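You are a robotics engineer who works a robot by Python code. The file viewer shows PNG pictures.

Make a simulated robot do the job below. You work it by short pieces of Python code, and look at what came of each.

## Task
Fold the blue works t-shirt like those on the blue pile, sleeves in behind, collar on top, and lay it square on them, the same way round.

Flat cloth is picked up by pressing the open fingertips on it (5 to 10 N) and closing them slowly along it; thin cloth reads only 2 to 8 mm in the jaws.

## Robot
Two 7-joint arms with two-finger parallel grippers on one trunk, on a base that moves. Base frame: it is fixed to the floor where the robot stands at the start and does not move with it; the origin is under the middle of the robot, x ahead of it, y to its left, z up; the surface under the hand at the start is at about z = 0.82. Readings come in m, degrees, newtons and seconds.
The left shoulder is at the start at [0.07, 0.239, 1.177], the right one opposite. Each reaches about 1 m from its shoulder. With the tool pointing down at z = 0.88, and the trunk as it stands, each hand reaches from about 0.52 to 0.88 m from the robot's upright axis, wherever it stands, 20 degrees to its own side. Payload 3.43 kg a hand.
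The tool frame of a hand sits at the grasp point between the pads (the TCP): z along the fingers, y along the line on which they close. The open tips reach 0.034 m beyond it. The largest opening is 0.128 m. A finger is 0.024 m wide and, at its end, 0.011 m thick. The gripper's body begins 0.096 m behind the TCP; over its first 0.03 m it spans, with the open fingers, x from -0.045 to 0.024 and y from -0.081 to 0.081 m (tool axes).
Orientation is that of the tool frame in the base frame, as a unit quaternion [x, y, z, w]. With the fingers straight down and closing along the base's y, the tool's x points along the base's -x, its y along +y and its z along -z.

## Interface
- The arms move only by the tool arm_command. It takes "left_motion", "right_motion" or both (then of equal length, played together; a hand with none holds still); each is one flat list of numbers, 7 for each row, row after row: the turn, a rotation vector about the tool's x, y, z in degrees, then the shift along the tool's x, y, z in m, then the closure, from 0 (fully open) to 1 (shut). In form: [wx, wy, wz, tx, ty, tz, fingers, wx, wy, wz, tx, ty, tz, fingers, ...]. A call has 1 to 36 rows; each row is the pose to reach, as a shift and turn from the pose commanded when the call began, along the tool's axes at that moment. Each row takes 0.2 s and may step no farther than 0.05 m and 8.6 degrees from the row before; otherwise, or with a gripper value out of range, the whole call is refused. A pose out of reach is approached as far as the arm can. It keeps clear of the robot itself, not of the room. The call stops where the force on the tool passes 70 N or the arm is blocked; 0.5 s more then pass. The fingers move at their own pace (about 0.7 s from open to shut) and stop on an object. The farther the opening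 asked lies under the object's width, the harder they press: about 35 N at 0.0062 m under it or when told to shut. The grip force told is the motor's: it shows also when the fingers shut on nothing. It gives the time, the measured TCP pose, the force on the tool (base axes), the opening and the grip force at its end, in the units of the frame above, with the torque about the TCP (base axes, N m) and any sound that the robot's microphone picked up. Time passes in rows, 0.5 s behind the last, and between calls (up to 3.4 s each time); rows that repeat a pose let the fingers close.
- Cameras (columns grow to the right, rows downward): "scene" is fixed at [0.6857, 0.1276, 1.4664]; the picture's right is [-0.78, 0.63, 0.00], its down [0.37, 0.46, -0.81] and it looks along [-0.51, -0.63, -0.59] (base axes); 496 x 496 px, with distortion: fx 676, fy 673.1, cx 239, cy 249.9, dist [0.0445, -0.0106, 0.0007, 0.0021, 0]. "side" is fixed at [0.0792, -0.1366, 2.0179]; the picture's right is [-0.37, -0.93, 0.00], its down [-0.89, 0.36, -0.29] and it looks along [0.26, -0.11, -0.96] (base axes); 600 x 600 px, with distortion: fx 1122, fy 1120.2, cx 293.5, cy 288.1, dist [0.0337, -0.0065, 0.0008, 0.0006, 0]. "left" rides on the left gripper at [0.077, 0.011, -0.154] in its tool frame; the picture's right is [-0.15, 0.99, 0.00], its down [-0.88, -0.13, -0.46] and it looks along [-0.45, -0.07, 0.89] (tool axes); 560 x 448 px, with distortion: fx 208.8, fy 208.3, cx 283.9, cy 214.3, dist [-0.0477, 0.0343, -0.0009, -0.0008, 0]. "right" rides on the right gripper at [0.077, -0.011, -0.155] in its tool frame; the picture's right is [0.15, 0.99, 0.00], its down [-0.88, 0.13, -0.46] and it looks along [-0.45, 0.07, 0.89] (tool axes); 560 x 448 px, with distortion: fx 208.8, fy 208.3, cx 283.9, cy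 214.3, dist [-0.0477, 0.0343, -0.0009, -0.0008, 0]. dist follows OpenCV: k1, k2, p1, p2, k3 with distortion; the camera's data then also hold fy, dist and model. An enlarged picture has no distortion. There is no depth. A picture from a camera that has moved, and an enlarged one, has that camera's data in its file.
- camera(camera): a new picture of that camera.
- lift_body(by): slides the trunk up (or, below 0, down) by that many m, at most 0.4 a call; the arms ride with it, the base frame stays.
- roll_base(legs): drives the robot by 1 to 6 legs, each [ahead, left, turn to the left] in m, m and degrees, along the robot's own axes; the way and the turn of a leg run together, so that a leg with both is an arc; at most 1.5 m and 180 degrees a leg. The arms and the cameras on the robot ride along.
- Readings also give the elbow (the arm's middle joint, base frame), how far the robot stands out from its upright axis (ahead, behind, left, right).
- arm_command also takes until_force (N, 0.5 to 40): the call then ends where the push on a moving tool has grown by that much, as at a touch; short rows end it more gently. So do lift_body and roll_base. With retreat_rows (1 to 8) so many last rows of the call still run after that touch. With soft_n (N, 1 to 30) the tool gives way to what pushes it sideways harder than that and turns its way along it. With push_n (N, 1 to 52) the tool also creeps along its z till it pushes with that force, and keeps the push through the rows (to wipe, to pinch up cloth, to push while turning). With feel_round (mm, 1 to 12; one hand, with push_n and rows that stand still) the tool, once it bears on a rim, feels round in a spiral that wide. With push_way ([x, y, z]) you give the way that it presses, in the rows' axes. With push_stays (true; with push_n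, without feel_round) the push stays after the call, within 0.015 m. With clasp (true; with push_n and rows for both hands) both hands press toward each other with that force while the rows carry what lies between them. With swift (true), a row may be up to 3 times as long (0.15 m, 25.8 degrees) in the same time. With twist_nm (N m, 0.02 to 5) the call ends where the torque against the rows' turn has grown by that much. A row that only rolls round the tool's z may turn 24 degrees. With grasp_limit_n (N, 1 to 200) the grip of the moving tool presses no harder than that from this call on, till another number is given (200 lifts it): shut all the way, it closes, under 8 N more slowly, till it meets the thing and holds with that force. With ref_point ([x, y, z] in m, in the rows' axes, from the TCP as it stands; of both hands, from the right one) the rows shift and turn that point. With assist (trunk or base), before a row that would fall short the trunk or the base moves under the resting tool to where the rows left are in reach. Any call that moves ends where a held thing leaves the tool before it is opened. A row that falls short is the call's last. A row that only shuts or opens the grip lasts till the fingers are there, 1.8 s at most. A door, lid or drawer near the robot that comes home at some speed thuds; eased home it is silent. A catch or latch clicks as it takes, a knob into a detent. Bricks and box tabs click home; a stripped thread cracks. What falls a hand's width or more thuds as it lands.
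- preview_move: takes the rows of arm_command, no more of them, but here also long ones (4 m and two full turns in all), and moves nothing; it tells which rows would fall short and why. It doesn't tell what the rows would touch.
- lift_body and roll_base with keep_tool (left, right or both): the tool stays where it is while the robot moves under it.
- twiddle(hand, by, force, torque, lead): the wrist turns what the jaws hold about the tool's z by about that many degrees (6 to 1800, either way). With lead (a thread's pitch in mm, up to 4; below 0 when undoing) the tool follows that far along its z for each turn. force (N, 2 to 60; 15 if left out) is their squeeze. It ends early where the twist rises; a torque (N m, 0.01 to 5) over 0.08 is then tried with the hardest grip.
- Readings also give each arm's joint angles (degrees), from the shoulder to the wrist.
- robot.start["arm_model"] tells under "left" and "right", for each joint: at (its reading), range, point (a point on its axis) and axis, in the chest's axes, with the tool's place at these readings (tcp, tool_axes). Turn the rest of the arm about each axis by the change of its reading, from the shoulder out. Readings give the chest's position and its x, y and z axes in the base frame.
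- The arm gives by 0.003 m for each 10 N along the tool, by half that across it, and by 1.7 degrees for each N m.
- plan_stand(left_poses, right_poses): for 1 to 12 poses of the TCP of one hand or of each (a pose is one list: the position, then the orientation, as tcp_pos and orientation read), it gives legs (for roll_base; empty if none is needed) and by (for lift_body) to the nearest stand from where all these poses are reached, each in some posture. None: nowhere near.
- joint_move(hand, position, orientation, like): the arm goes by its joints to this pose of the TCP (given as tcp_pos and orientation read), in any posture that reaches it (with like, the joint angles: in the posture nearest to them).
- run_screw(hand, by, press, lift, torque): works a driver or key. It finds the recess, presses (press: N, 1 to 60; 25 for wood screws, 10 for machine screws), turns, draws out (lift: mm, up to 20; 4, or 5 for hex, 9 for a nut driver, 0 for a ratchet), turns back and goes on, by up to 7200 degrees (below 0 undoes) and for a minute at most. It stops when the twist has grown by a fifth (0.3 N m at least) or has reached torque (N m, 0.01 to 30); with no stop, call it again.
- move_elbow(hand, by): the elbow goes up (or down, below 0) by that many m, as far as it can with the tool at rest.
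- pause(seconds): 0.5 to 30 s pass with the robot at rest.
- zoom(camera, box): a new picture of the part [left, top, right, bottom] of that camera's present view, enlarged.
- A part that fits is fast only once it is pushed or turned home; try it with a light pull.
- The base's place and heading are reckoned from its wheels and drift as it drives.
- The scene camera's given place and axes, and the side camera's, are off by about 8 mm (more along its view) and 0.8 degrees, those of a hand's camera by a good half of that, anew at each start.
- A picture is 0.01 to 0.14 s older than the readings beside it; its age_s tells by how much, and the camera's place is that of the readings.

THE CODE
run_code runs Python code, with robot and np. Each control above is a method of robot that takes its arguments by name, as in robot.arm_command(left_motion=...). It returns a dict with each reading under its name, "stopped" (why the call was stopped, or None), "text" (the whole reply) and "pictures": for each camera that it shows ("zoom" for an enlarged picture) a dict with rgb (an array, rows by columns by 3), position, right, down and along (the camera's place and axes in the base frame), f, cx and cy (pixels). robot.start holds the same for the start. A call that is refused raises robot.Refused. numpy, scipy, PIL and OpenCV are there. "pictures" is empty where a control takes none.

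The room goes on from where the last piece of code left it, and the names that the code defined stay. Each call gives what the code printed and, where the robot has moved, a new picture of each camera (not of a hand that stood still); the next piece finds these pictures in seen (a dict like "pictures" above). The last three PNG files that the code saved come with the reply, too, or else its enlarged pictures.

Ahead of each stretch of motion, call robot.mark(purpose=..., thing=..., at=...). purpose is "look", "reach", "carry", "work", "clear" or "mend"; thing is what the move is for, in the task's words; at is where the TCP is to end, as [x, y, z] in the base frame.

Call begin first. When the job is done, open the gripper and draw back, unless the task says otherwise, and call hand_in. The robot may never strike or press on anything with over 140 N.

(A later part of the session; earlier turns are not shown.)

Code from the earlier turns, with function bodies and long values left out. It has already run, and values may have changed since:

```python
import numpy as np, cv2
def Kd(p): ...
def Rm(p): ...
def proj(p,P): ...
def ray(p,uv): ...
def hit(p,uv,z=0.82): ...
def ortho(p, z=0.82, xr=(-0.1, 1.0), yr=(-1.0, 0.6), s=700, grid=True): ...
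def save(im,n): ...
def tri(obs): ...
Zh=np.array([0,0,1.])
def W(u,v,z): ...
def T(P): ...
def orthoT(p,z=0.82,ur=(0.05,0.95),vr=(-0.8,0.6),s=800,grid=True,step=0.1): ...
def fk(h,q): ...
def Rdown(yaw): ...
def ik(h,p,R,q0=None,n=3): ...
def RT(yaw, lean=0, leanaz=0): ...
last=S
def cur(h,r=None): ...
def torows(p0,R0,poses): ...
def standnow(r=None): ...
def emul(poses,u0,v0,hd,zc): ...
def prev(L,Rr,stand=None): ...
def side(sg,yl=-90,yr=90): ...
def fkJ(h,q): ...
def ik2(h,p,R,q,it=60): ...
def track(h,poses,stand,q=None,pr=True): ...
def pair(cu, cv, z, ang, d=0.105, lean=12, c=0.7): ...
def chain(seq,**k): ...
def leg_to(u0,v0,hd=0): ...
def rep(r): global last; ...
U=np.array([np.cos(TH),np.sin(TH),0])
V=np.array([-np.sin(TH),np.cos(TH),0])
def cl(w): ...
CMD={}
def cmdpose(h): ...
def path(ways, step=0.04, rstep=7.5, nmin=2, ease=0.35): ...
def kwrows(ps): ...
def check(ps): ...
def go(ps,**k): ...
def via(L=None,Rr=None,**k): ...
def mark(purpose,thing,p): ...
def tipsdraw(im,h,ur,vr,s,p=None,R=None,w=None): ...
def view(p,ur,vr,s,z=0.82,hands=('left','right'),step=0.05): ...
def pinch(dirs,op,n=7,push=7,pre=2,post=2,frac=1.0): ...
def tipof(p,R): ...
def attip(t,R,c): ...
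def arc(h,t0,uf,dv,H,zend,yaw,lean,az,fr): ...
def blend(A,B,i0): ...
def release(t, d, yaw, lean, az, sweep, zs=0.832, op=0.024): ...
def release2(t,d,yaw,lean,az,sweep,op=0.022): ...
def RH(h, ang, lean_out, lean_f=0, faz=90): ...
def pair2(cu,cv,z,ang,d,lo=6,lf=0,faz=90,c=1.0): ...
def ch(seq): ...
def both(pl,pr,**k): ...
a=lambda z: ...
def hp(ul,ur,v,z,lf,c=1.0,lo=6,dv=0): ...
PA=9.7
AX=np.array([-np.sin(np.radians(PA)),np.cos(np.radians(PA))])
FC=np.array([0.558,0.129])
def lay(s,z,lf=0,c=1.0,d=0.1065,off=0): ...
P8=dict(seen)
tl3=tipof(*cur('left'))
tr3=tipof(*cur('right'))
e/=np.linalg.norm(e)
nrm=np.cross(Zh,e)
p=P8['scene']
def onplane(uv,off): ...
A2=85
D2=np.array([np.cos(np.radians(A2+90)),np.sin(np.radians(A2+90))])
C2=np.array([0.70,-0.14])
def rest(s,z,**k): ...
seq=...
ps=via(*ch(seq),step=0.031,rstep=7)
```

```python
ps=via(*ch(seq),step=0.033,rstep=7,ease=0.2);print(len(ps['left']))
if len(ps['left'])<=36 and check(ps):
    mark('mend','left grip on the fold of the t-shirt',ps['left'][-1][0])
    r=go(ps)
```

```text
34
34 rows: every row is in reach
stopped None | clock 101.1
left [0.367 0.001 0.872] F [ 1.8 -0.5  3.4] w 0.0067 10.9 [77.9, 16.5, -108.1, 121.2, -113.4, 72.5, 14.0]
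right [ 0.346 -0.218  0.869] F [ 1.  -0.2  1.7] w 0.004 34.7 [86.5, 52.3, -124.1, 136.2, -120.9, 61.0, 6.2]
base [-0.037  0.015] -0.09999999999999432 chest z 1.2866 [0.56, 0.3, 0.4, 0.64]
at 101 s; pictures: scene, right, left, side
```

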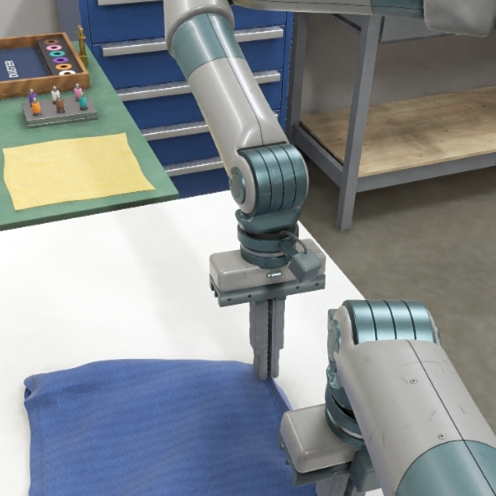

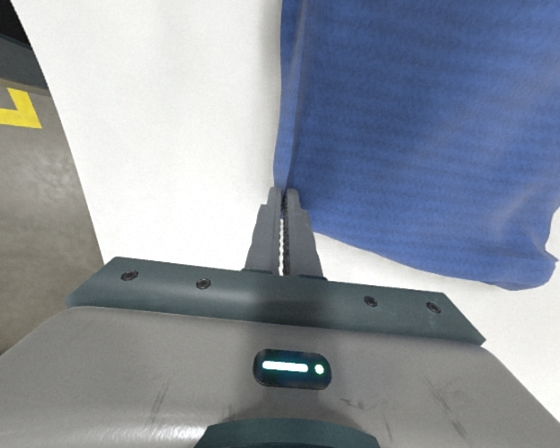

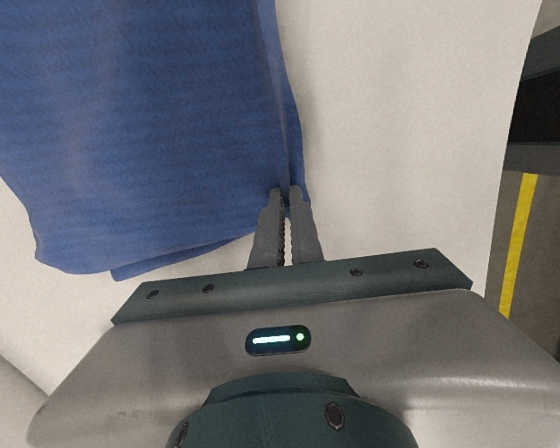

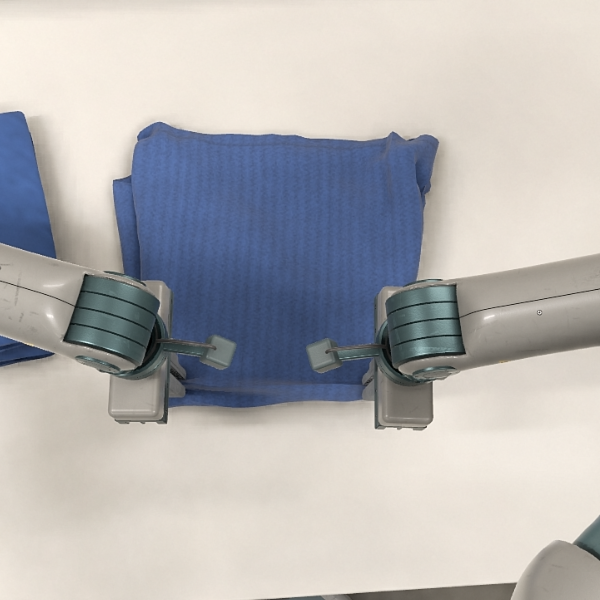

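```python
P9=dict(seen)
save(view(P9['side'],(0.28,0.75),(-0.35,0.15),1800,z=0.835,hands=()),'a.png')
save(robot.zoom(camera='left',box=[0,120,340,320])['pictures']['zoom']['rgb'],'b.png')
save(robot.zoom(camera='side',box=[340,110,460,230])['pictures']['zoom']['rgb'],'c.png')
```

```text
at 101 s; pictures: a.png, b.png, c.png
```

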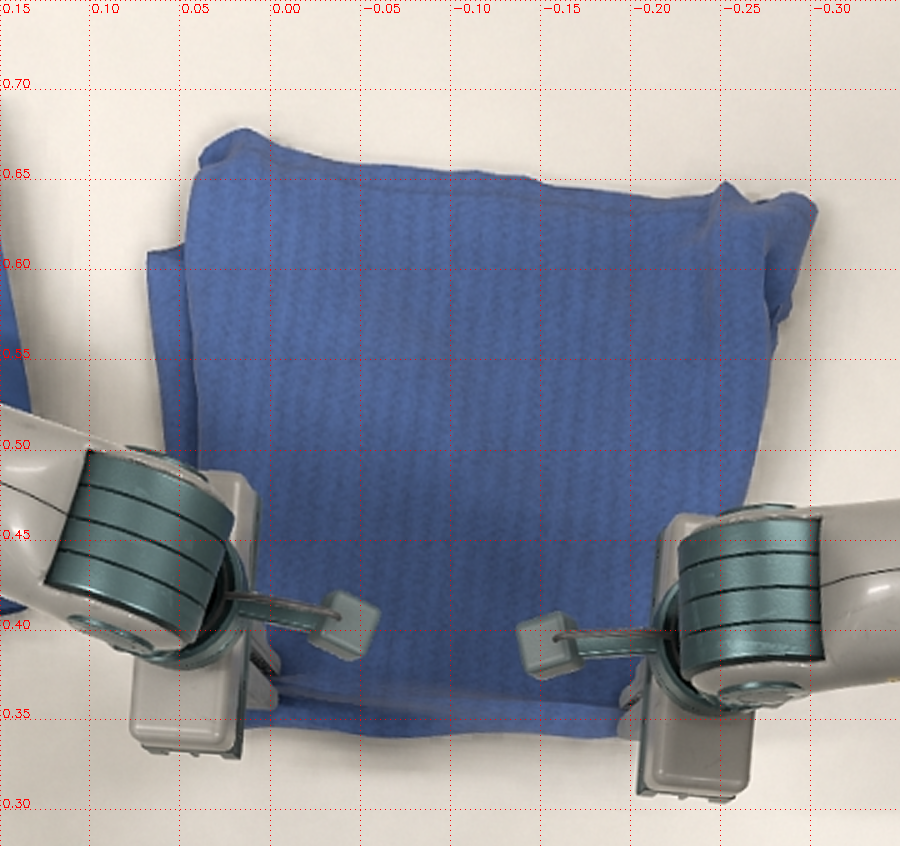

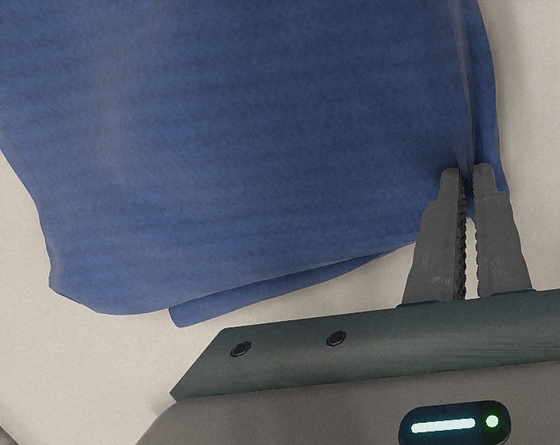

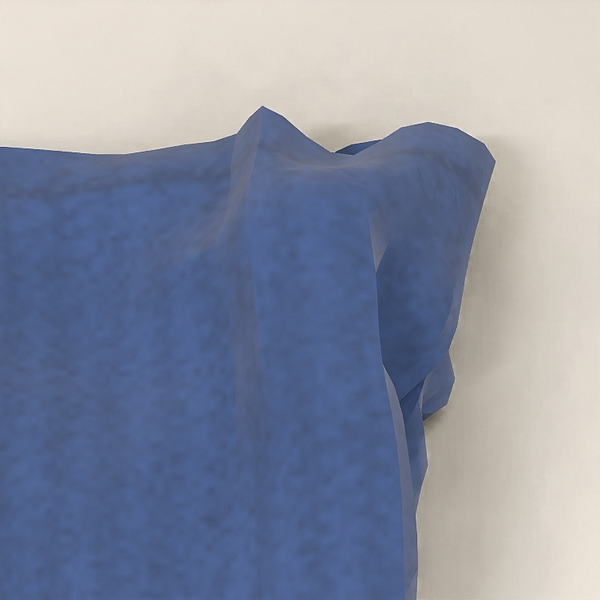

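```python
def RU(h,ang,tilt,camback=True):
    # closing across the strip; tilt>0: wrist toward the pile's collar end
    yaw=ang+90 if h=='left' else (ang-270 if camback else ang-90)
    return RT(yaw,tilt,ang+90)
def PS(s,w,z):
    q=FC+AX*s+w*np.array([AX[1],-AX[0]]);return W(q[0],q[1],z)
def short(t): return [x[:150] for x in t.split('\n')]
for v0 in (-0.16,-0.19):
    st=(0,v0,0,1.2866)
    s=[pair2(0.587,v0-0.135,1.045,78,0.1065),pair2(0.595,-0.26,1.045,40,0.1065),pair2(0.60,-0.21,1.04,0,0.1065),lay(-0.19,0.95,5),lay(-0.065,0.84,10),lay(-0.08,0.9,8,c=.7),lay(-0.34,0.88,0,c=.7,d=0.115),lay(-0.34,0.83,0,c=.7,d=0.115),lay(-0.2,1.05,0,d=0.115)]
    print(v0,short(prev(*ch(s),stand=st)['text']))
for v0 in (0.17,0.22,0.27):
    st=(0,v0,0,1.2866)
    s=[pair2(0.55,v0-0.05,1.05,45,0.1065),lay(0.1,1.07,0,d=0.115),lay(0.28,0.87,-15,d=0.115),lay(0.29,0.86,0,d=0.115)]
    print('hem end',v0,short(prev(*ch(s),stand=st)['text']))
```

```text
-0.16 ['every row is in reach']
-0.19 ['every row is in reach']
hem end 0.17 ['every row is in reach']
hem end 0.22 ['every row is in reach']
hem end 0.27 ['every row is in reach']
at 101 s; pictures: scene, side
```

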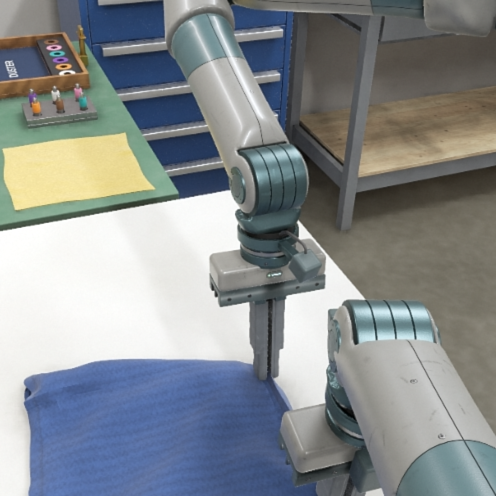

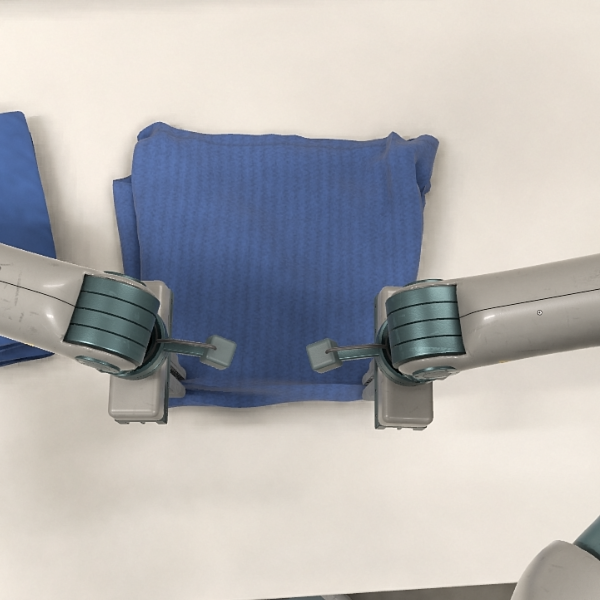

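```python
def pu(s,z,tilt,w=0.095,c=1.0,cb=True):
    return [attip(PS(s,w,z),RU('left',PA,tilt),c),attip(PS(s,-w,z),RU('right',PA,tilt,cb),c)]
def shift(pp,dv): return [(p+V*dv,R,c) for p,R,c in pp]
for cb in (False,True):
  for v0 in (-0.2,-0.27,-0.34):
    for t0 in (-30,-45):
        st=(0,v0,0,1.2866)
        s=[pair2(0.58,v0,0.95,45,0.12),pu(-0.28,0.9,t0*0.5,cb=cb,c=.7),pu(-0.3,0.826,t0,cb=cb,c=.7),pu(-0.25,0.95,t0*0.4,cb=cb)]
        print('start',cb,v0,t0,short(prev(*ch(s),stand=st)['text']))
  for v0 in (0.3,0.36):
    for t1 in (45,60):
        st=(0,v0,0,1.2866)
        s=[pair2(0.58,v0,0.95,45,0.12),shift(pu(-0.28,0.95,0,cb=cb),v0+0.14),pu(0.18,1.05,t1*0.7,cb=cb),pu(0.3,0.875,t1,cb=cb),pu(0.33,0.9,t1,cb=cb,c=.7)]
        print('end',cb,v0,t1,short(prev(*ch(s),stand=st)['text']))
```

```text
start False -0.2 -30 ['every row is in reach']
start False -0.2 -45 ['left hand would fall short: row 3 (row 3: joint 2 at its end (1 is at the shoulder); short by 0.037 m and 10.0 degrees; another posture of the arm rea']
start False -0.27 -30 ['every row is in reach']
start False -0.27 -45 ['left hand would fall short: row 3 (row 3: the arm is stretched; short by 0.011 m and 3.0 degrees; another posture of the arm reaches the last pose; wi']
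start False -0.34 -30 ['every row is in reach']
start False -0.34 -45 ['every row is in reach']
end False 0.3 45 ['right hand would fall short: row 4, 5 (row 4: joint 2, 6 at its end (1 is at the shoulder); short by 0.028 m and 2.0 degrees; no clear posture reaches']
end False 0.3 60 ['right hand would fall short: row 4, 5 (row 4: joint 2, 6 at its end (1 is at the shoulder); short by 0.109 m and 9.0 degrees; no clear posture reaches']
end False 0.36 45 ['every row is in reach']
end False 0.36 60 ['right hand would fall short: row 4, 5 (row 4: joint 2, 6 at its end (1 is at the shoulder); short by 0.051 m and 5.0 degrees; no clear posture reaches']
start True -0.2 -30 ['every row is in reach']
start True -0.2 -45 ['left hand would fall short: row 3, 4 (row 3: joint 2 at its end (1 is at the shoulder); short by 0.037 m and 10.0 degrees; another posture of the arm ']
start True -0.27 -30 ['every row is in reach']
start True -0.27 -45 ['left hand would fall short: row 3 (row 3: the arm is stretched; short by 0.011 m and 3.0 degrees; another posture of the arm reaches the last pose; wi']
start True -0.34 -30 ['every row is in reach']
start True -0.34 -45 ['every row is in reach']
end True 0.3 45 ["right hand would fall short: row 3, 4, 5 (row 3: the arm would meet the robot's body; short by 0.005 m and 1.0 degrees; no clear posture reaches the l"]
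end True 0.3 60 ["right hand would fall short: row 3, 4, 5 (row 3: the arm would meet the robot's body; short by 0.027 m and 12.0 degrees; no clear posture reaches the "]
end True 0.36 45 ["right hand would fall short: row 4, 5 (row 4: the arm would meet the robot's body; short by 0.21 m and 18.0 degrees; no clear posture reaches the last"]
end True 0.36 60 ["right hand would fall short: row 3, 4, 5 (row 3: the arm would meet the robot's body; short by 0.019 m and 9.0 degrees; no clear posture reaches the l"]
at 101 s; pictures: scene, side
```

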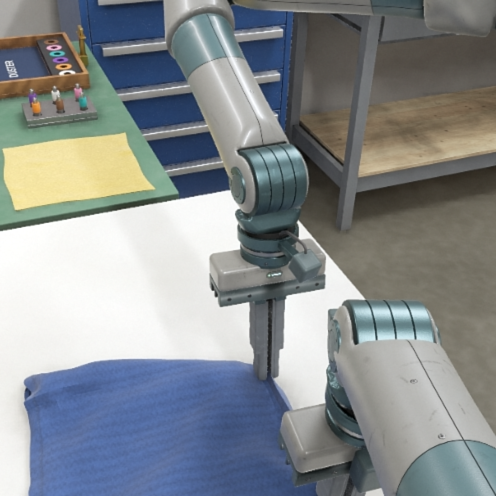

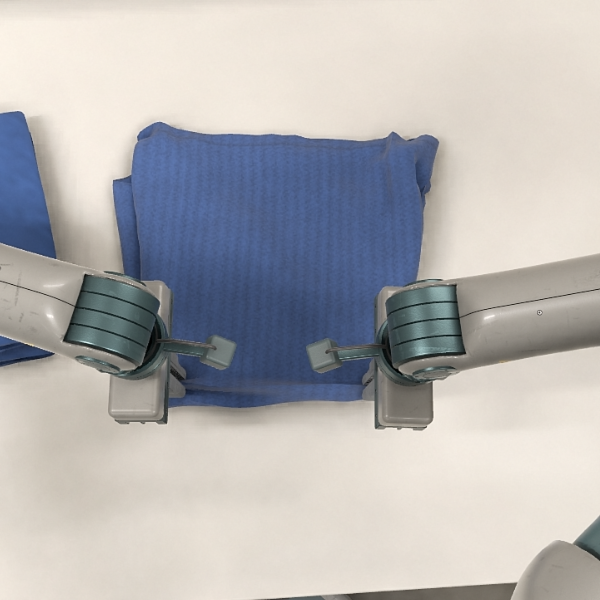

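```python
seq=[rest(0.335,0.86),pair2(0.45,-0.118,0.955,83,0.1065),pair2(0.55,-0.125,1.045,76,0.1065)]
ps=via(*ch(seq),step=0.035)
mark('mend','folded t-shirt, turned toward the pile',lay(-0.065,0.84,8)[0][0])
if check(ps):
    r=go(ps)
    r=rep(robot.roll_base(legs=[leg_to(0.0,-0.165)]));CMD.clear()
    print(T(tipof(*cur('left'))),T(tipof(*cur('right'))))
```

```text
10 rows: every row is in reach
stopped None | clock 104.1
left [ 0.577 -0.018  1.076] F [-0.9  0.  -1.1] w 0.0065 10.1 [95.0, 13.4, -93.1, 87.7, -81.9, 83.2, -30.4]
right [ 0.523 -0.231  1.076] F [-0.8 -0.2 -1.1] w 0.004 35.0 [110.2, 49.1, -113.0, 113.8, -79.5, 71.8, -15.0]
base [-0.037  0.015] -0.09999999999999432 chest z 1.2855 [0.69, 0.3, 0.37, 0.63]
stopped None | clock 106.5
left [ 0.615 -0.193  1.076] F [-0.  -0.3 -1.1] w 0.0065 10.2 [95.0, 13.5, -93.1, 87.8, -82.0, 83.2, -30.3]
right [ 0.559 -0.407  1.076] F [-0.4 -0.4  0.3] w 0.004 35.2 [110.1, 49.0, -113.0, 113.8, -79.6, 71.8, -15.0]
base [-0.002 -0.16 ] 3.552713678800501e-15 chest z 1.2855 [0.69, 0.3, 0.37, 0.62]
[ 0.614 -0.197  1.042] [ 0.56  -0.403  1.042]
at 107 s; pictures: scene, right, left, side
```

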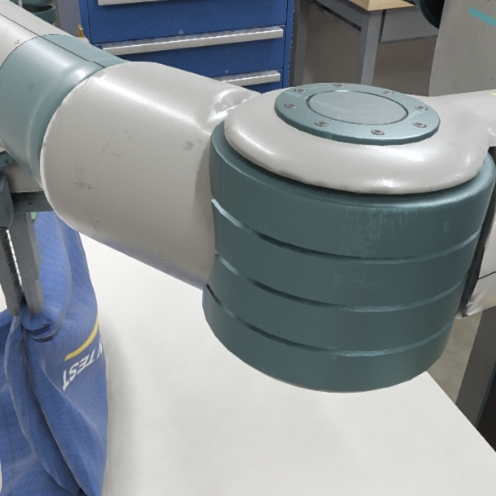

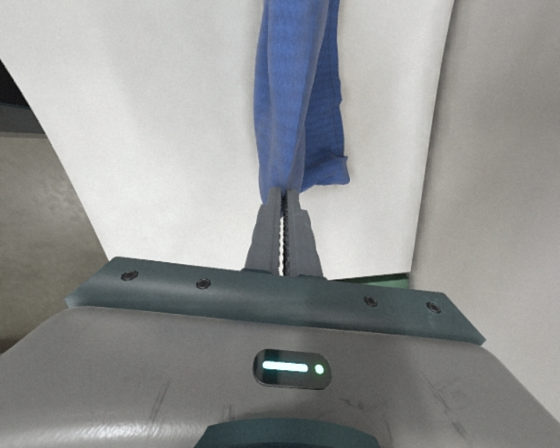

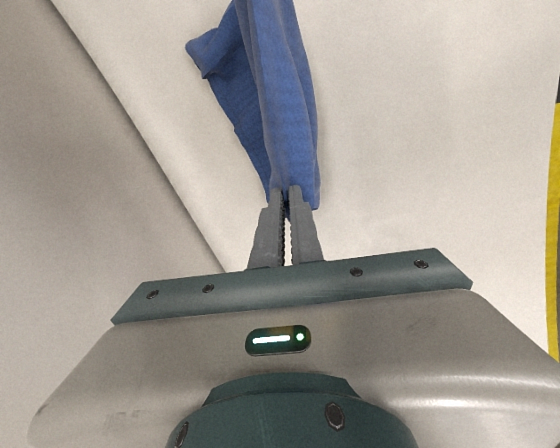

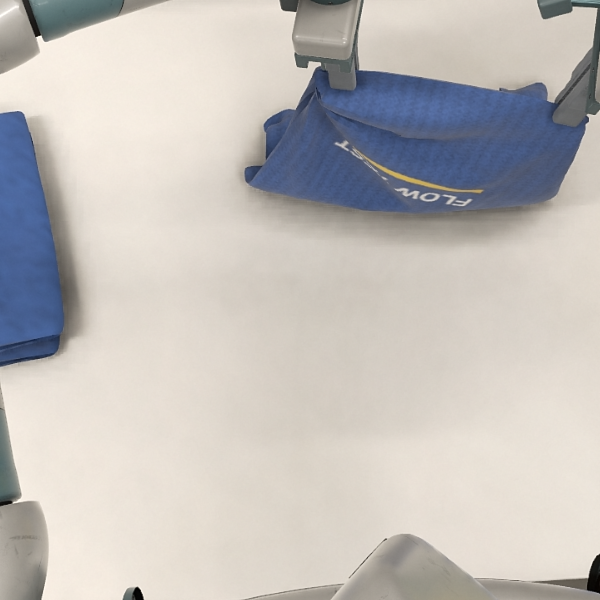

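```python
seq=[pair2(0.595,-0.275,1.045,40,0.1065),pair2(0.605,-0.225,1.04,0,0.1065),pair2(0.592,-0.08,0.955,2,0.1065,6,4,-80),lay(-0.075,0.85,7),lay(-0.065,0.84,7)]
ps=via(*ch(seq),step=0.033,rstep=7,ease=0.25);print(len(ps['left']))
if check(ps):
    r=go(ps)
    P10=dict(seen) 
    Pm={k:robot.camera(camera=k)['pictures'][k] for k in ('side','right','left')}
    save(view(Pm['side'],(0.35,0.85),(-0.35,0.2),1600,z=0.835,hands=()),'a.png')
```

```text
29
29 rows: every row is in reach
stopped None | clock 113.9
left [0.678 0.081 0.875] F [-0.8 -1.5  4. ] w 0.005 34.9 [80.1, 29.4, -100.6, 72.8, -93.1, 81.4, -125.1]
right [0.461 0.043 0.873] F [ 0.1 -0.3  0.9] w 0.0037 34.8 [88.8, -11.4, -117.5, 92.9, -101.0, 56.8, 100.0]
base [-0.002 -0.16 ] 3.552713678800501e-15 chest z 1.2862 [0.77, 0.3, 0.5, 0.31]
at 114 s; pictures: scene, right, left, side, a.png
```

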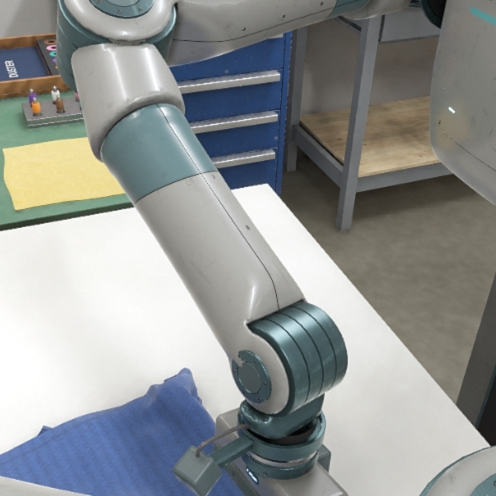

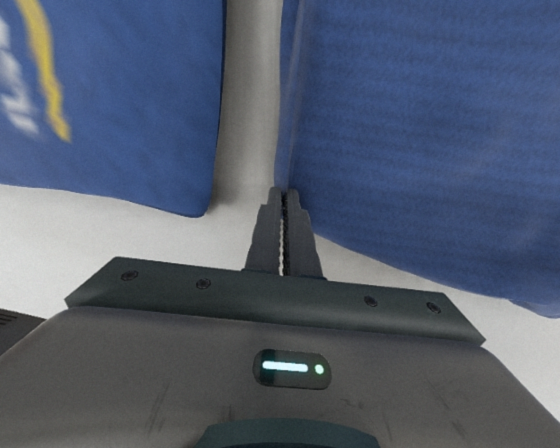

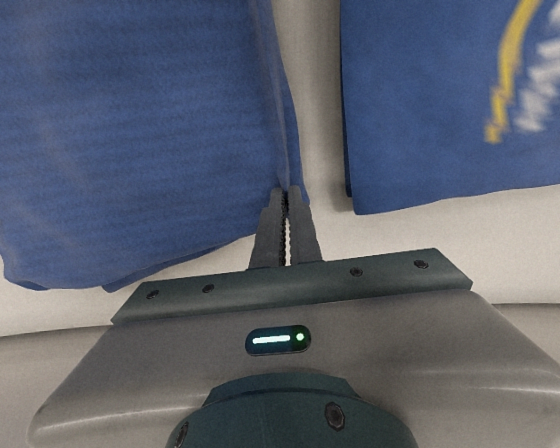

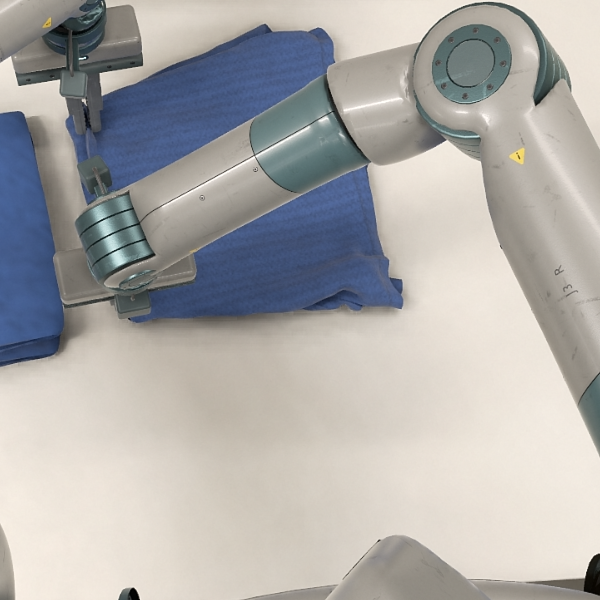

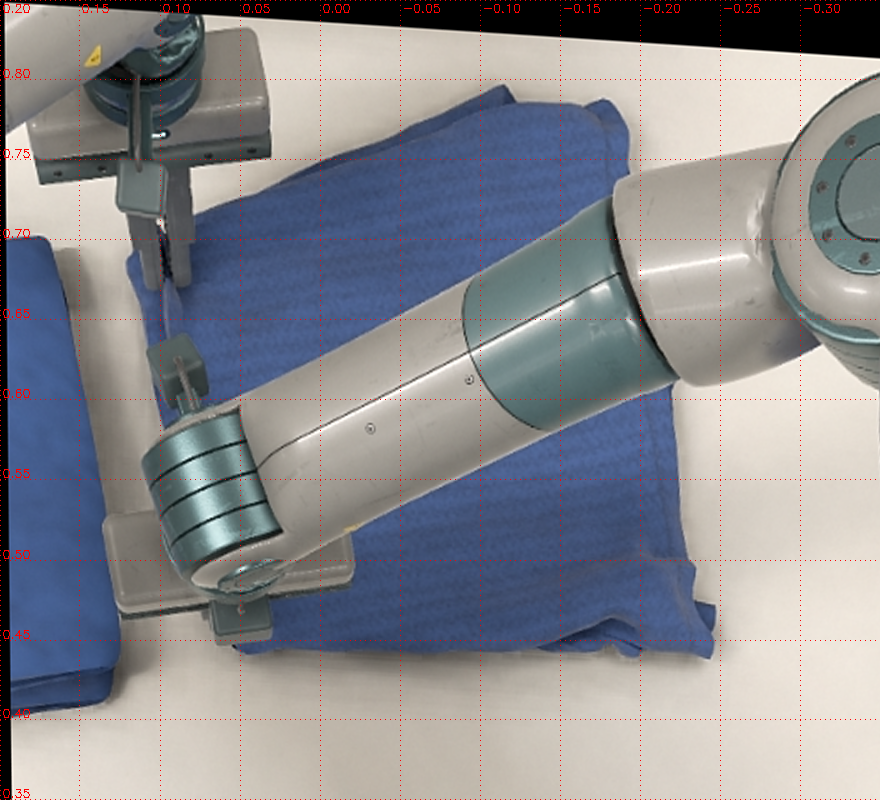

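```python
OPF=0.04;c=cl(OPF)
rel=[lay(-0.065,0.84,7,c=cl(0.016)),lay(-0.065,0.843,7,c=cl(0.028)),lay(-0.065,0.855,6,c=cl(0.034)),lay(-0.068,0.88,5,c=c)]
mark('clear','fold of the t-shirt',rel[-1][0][0])
L2,R2=ch(rel);r=go({'left':L2,'right':R2})
def hemp(z,sl=-0.325,sr=-0.335,wl=0.145,wr=-0.145,c=c,ll=-6,lr=0):
    return attip(PS(sl,wl,z),RH('left',PA,ll),c),attip(PS(sr,wr,z),RH('right',PA,lr),c)
ps=via(*ch([lay(-0.15,0.905,0,c=c,d=0.12),hemp(0.885)]),step=0.045)
lo=ch([hemp(0.826)])
if check({'left':ps['left']+lo[0],'right':ps['right']+lo[1]}):
    mark('mend','hem corners of the t-shirt',ps['left'][-1][0])
    r=go(ps)
    Pm={k:robot.camera(camera=k)['pictures'][k] for k in ('side','right','left')}
    save(view(Pm['left'],(0.55,0.87),(-0.3,0.05),2200,z=0.832),'a.png')
    save(view(Pm['right'],(0.36,0.68),(-0.33,0.02),2200,z=0.832),'b.png')
```

```text
stopped None | clock 116.8
left [0.679 0.078 0.914] F [-0.3  0.6 -0.2] w 0.04 0.1 [82.7, 30.9, -98.8, 75.5, -90.8, 83.8, -124.9]
right [0.461 0.041 0.912] F [-0.4 -0.8  0.2] w 0.0395 0.0 [92.6, -11.4, -114.6, 94.7, -96.8, 60.7, 99.3]
base [-0.002 -0.16 ] 3.552713678800501e-15 chest z 1.2862 [0.77, 0.3, 0.51, 0.31]
9 rows: every row is in reach
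stopped None | clock 119.6
left [ 0.753 -0.169  0.919] F [-0.1  0.1  0.4] w 0.04 0.2 [82.2, 3.1, -97.6, 54.6, -97.2, 75.9, -116.7]
right [ 0.471 -0.227  0.918] F [0.1 0.  0.5] w 0.0395 0.0 [98.8, 19.1, -123.2, 119.0, -98.0, 59.7, 89.8]
base [-0.002 -0.16 ] 3.552713678800501e-15 chest z 1.2854 [0.79, 0.3, 0.31, 0.43]
at 120 s; pictures: scene, right, left, side, a.png, b.png
```

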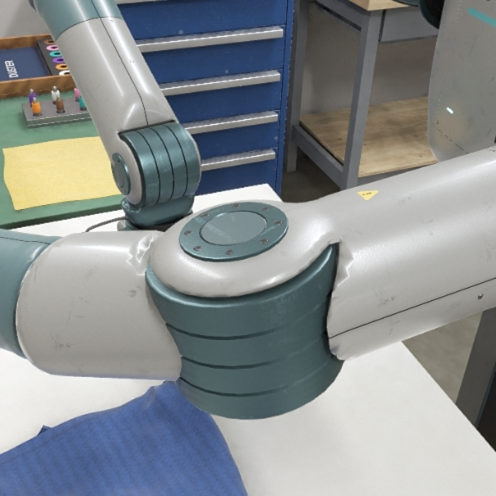

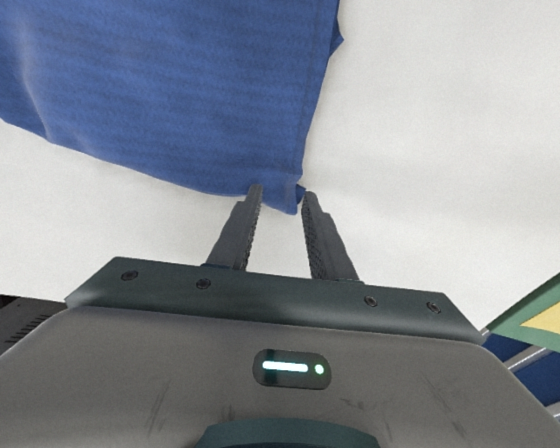

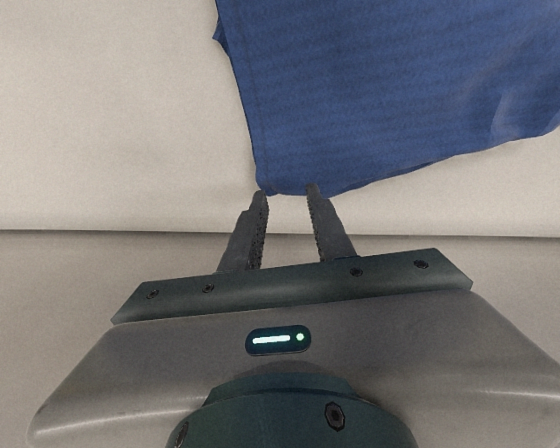

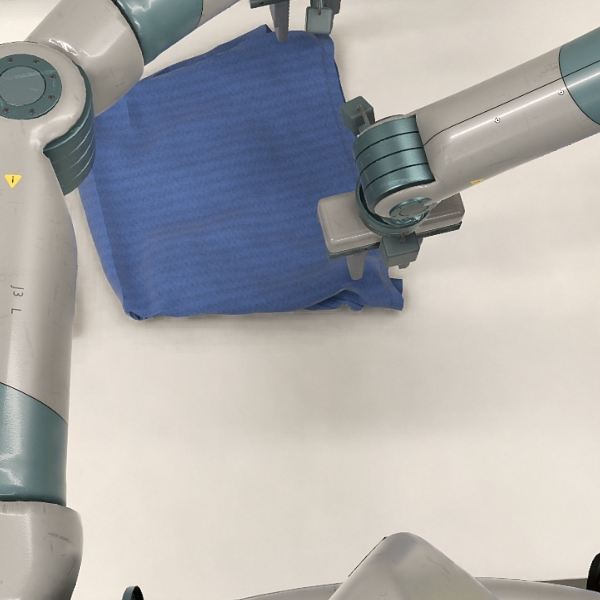

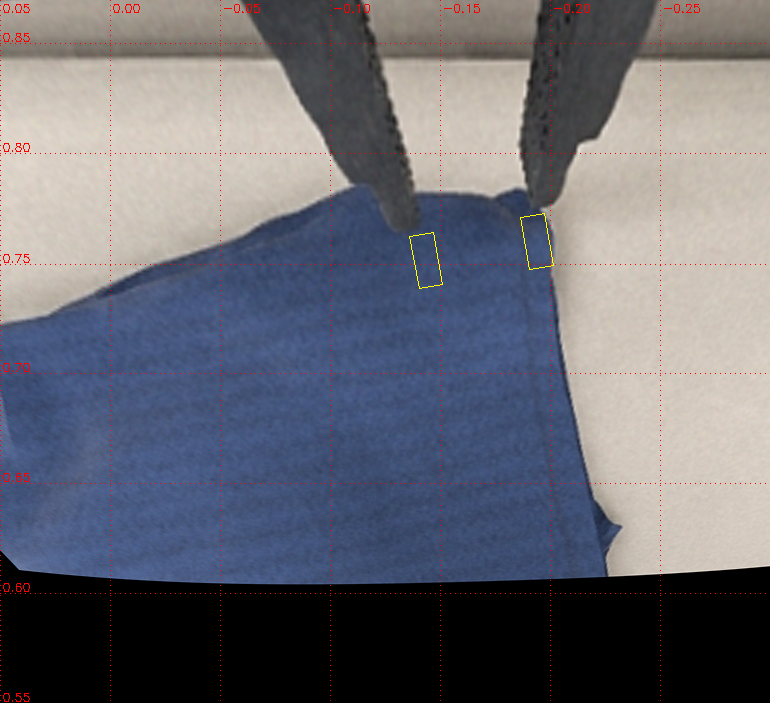

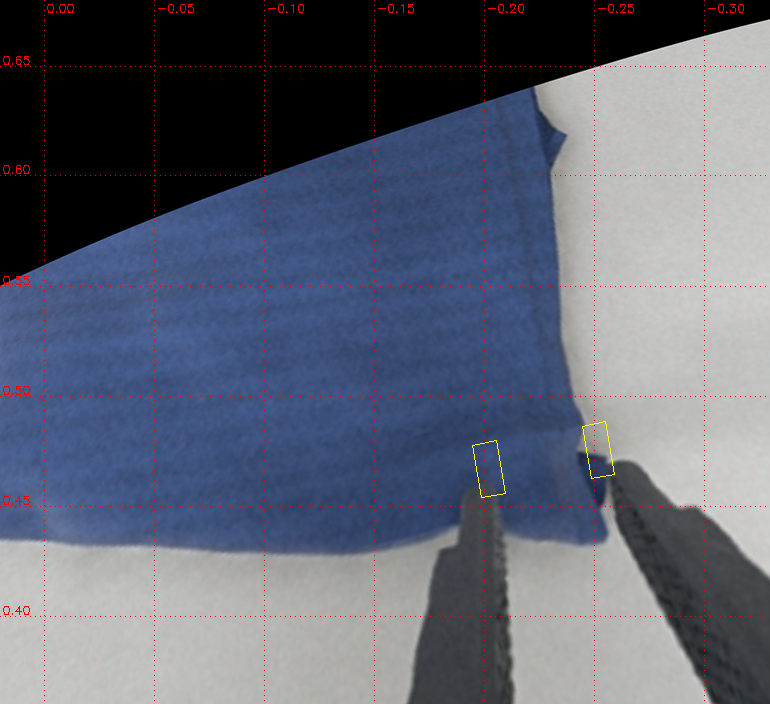

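```python
OPF=0.038;c=cl(OPF)
kw=dict(sl=-0.321,sr=-0.320,wl=0.143,wr=-0.143,c=c)
r=go(both(*hemp(0.85,**kw),step=0.018))
r=go(both(*hemp(0.818,**kw),step=0.0045,ease=0),until_force=3.5)
print(T(tipof(*cur('left'))),T(tipof(*cur('right'))))
AX3=U*AX[0]+V*AX[1]
r=pinch({'left':AX3,'right':AX3},OPF,n=6,pre=5,post=3,push=7)
print(T(tipof(*cur('left'))),T(tipof(*cur('right'))))
```

```text
stopped None | clock 121.2
left [ 0.75  -0.165  0.884] F [-0.4  0.1  0.3] w 0.04 0.1 [79.5, 3.0, -98.7, 53.3, -98.6, 73.3, -117.2]
right [ 0.472 -0.211  0.883] F [-0.3  0.1  1. ] w 0.0395 0.0 [95.1, 16.1, -124.7, 115.6, -101.1, 58.1, 91.4]
base [-0.002 -0.16 ] 3.552713678800501e-15 chest z 1.2865 [0.79, 0.3, 0.31, 0.41]
stopped stopped in row 7 (right hand): the force on the tool changed by as much as was asked; the commanded pose now lies on the row's line, as far along as the tool got | clock 123.1
left [ 0.751 -0.164  0.864] F [-0.6 -0.4  1.4] w 0.037 0.3 [77.9, 2.0, -99.1, 50.6, -98.9, 72.0, -118.5]
right [ 0.472 -0.211  0.865] F [0.4 0.5 3. ] w 0.0367 0.2 [92.9, 16.1, -125.1, 114.2, -102.8, 57.5, 91.1]
base [-0.002 -0.16 ] 3.552713678800501e-15 chest z 1.2864 [0.79, 0.3, 0.3, 0.41]
[ 0.754 -0.163  0.83 ] [ 0.471 -0.211  0.831]
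stopped None | clock 126.3
left [ 0.748 -0.148  0.862] F [-0.2 -2.6  6.9] w 0.0065 9.3 [77.8, 4.4, -99.4, 53.4, -99.4, 71.4, -118.0]
right [ 0.469 -0.194  0.864] F [ 0.6 -2.4  7. ] w 0.0045 34.9 [92.2, 13.6, -124.2, 113.0, -102.7, 58.8, 92.7]
base [-0.002 -0.16 ] 3.552713678800501e-15 chest z 1.2866 [0.78, 0.3, 0.32, 0.39]
[ 0.751 -0.148  0.828] [ 0.469 -0.195  0.83 ]
at 126 s; pictures: scene, right, left, side
```

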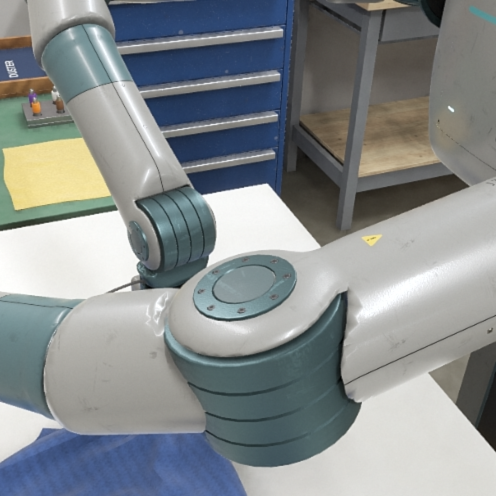

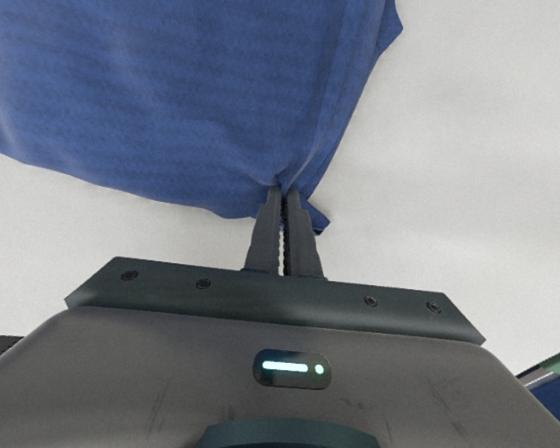

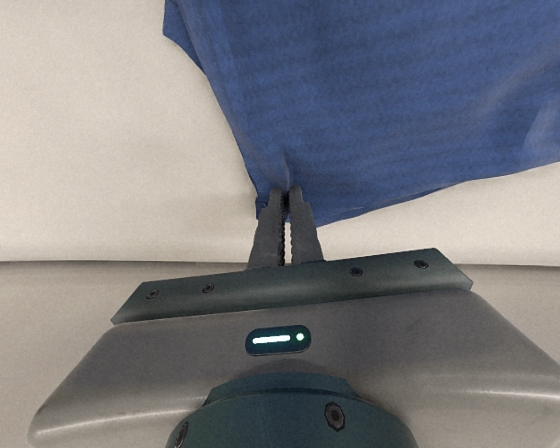

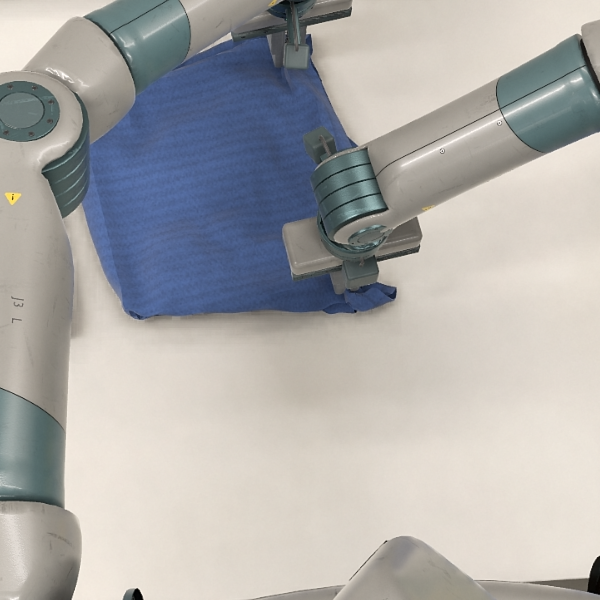

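```python
def hq(s,z,lf=0,c=1.0,w=0.143,ll=-6,lr=0,ds=0):
    return attip(PS(s+ds,w,z),RH('left',PA,ll,lf,PA+90),c),attip(PS(s,-w,z),RH('right',PA,lr,lf,PA+90),c)
ps=via(*ch([hq(-0.295,0.86,1),hq(-0.255,0.94,5),hq(-0.195,1.02,9)]),step=0.03)
if check(ps):
    mark('mend','hem half of the t-shirt, onto the pile',hq(0.284,0.88,20)[0][0])
    r=go(ps)
```

```text
9 rows: every row is in reach
stopped None | clock 129.4
left [ 0.727 -0.033  1.05 ] F [ 0.1 -0.9 -0.9] w 0.0063 8.4 [90.6, 27.9, -91.3, 81.4, -91.1, 78.3, -116.2]
right [ 0.448 -0.082  1.052] F [ 0.2 -0.3 -0.4] w 0.0043 35.2 [108.8, -1.5, -108.9, 107.7, -76.2, 75.2, 93.5]
base [-0.002 -0.16 ] 3.552713678800501e-15 chest z 1.287 [0.76, 0.3, 0.49, 0.3]
at 129 s; pictures: scene, right, left, side
```

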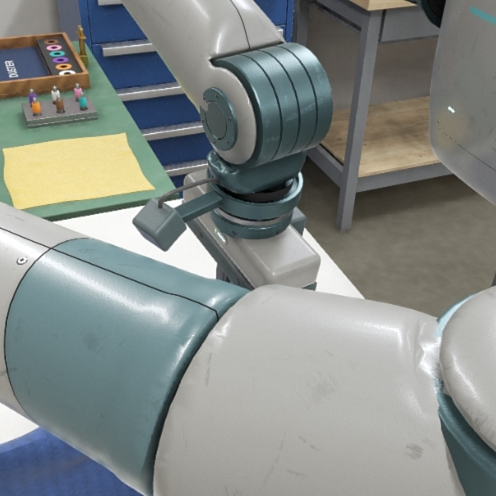

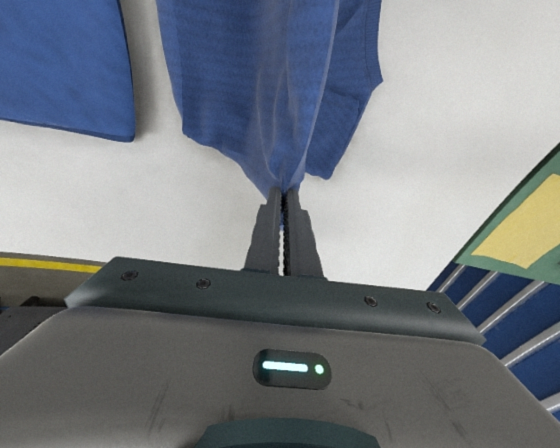

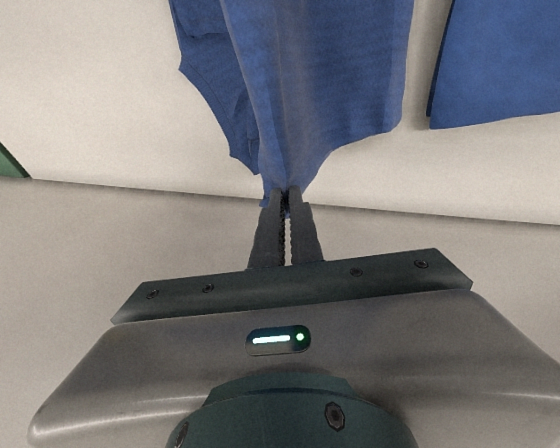

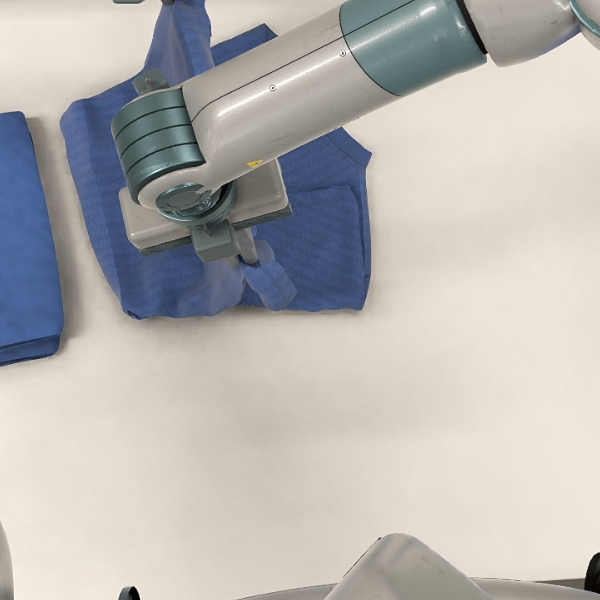

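```python
st=(-0.062,0.20,0,1.287)
s=[hq(0.17,1.02,9),hq(0.284,0.87,14),hq(0.29,0.92,10,c=.7)]
print(short(prev(*ch(s),stand=st)['text']))
r=rep(robot.roll_base(legs=[leg_to(-0.062,0.20)]));CMD.clear()
def SW(P):
    q=T(P);d=q[...,:2]-FC;return np.stack([d@AX,d@np.array([AX[1],-AX[0]]),q[...,2]],-1)
print(SW(tipof(*cur('left'))),SW(tipof(*cur('right'))))
```

```text
['every row is in reach']
stopped None | clock 132.6
left [0.668 0.332 1.05 ] F [-0.2 -0.5 -0.7] w 0.0063 7.8 [90.6, 27.9, -91.3, 81.4, -91.1, 78.3, -116.2]
right [0.39  0.281 1.052] F [-0.1 -0.4 -0.6] w 0.0043 35.6 [108.7, -1.5, -108.9, 107.7, -76.3, 75.3, 93.2]
base [-0.059  0.2  ] 3.552713678800501e-15 chest z 1.287 [0.76, 0.3, 0.49, 0.3]
[0.176 0.146 1.016] [ 0.173 -0.14   1.018]
at 133 s; pictures: scene, right, left, side
```

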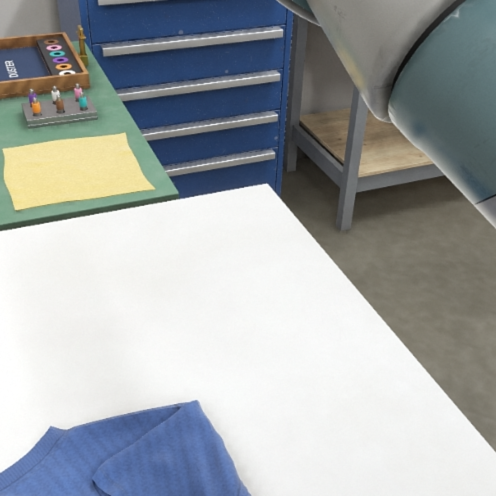

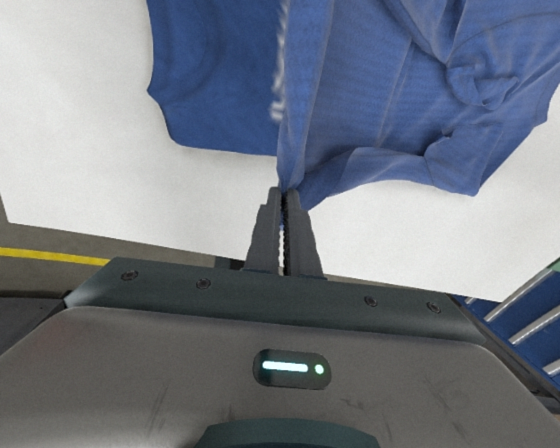

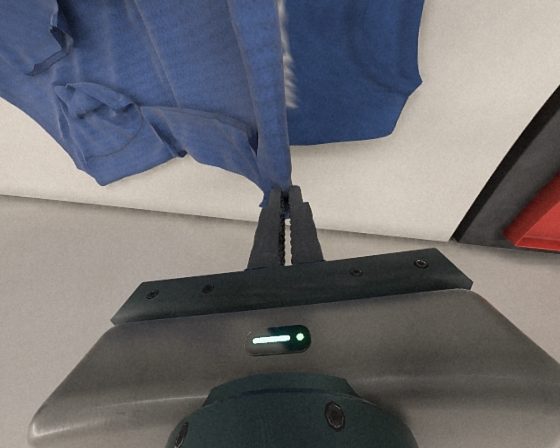

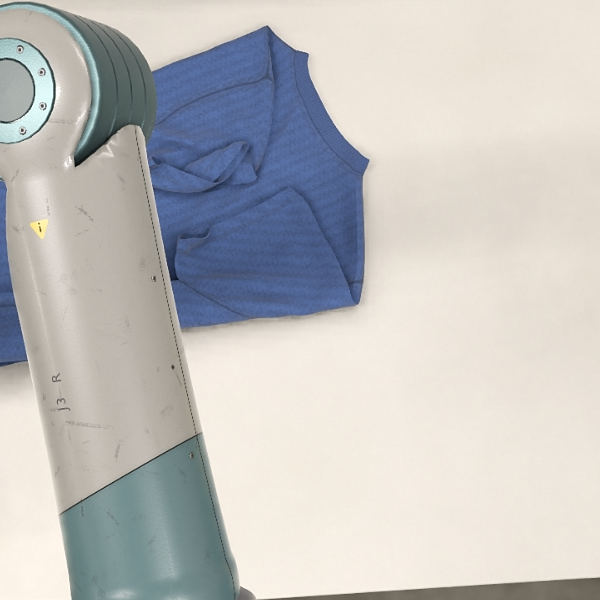

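```python
def orthoP(p,z=0.83,wr=(-0.28,0.28),sr=(-0.45,0.42),sc=1300,step=0.05,hands=(),pile=True):
    H=int((wr[1]-wr[0])*sc);Wd=int((sr[1]-sr[0])*sc)
    ws=wr[1]-(np.arange(H)+.5)/sc; ss=sr[1]-(np.arange(Wd)+.5)/sc
    A,B=np.meshgrid(ws,ss,indexing='ij')
    E1=U*AX[0]+V*AX[1];E2=U*AX[1]-V*AX[0]
    P=W(FC[0],FC[1],z)+A.reshape(-1,1)*E2+B.reshape(-1,1)*E1
    uv=proj(p,P).astype(np.float32)
    im=cv2.remap(np.ascontiguousarray(p['rgb']),uv[:,0].reshape(H,Wd),uv[:,1].reshape(H,Wd),cv2.INTER_CUBIC)
    im=(255*(im/255.)**0.8).astype(np.uint8)
    for x in np.arange(np.ceil(wr[0]/step),wr[1]/step+.01)*step:
        r=int((wr[1]-x)*sc); im[max(r,0):r+1,::6]=(255,0,0); cv2.putText(im,'%.2f'%x,(2,r-2),0,0.4,(255,0,0),1)
    for y in np.arange(np.ceil(sr[0]/step),sr[1]/step+.01)*step:
        c=int((sr[1]-y)*sc); im[::6,max(c,0):c+1]=(255,0,0); cv2.putText(im,'%.2f'%y,(c+2,12),0,0.4,(255,0,0),1)
    px=lambda q:[(sr[1]-q[0])*sc,(wr[1]-q[1])*sc]
    if pile:
        o=[(0,.134),(0,-.134),(.315,-.134),(.34,-.07),(.325,0),(.34,.07),(.315,.134)]
        cv2.polylines(im,[np.array([px(q) for q in o]).round().astype(np.int32)],True,(0,255,0),1)
    for h in hands:
        if isinstance(h,str): pp,R=cur(h);w=last[h+'_gripper_width']
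        else: pp,R,cc=h;w=0.128*(1-cc)
        for sg in (1,-1):
            c=[SW(pp+R@np.array([a,sg*(w/2+b),0.034])) for a,b in ((-.012,0),(.012,0),(.012,.011),(-.012,.011))]
            cv2.polylines(im,[np.array([px(q) for q in c]).round().astype(np.int32)],True,(255,255,0),1)
    return im
P11=dict(seen)
save(orthoP(P11['side']),'a.png');save(orthoP(P11['left'],z=0.84),'b.png');save(orthoP(P11['right'],z=0.84),'c.png')
```

```text
at 133 s; pictures: a.png, b.png, c.png
```

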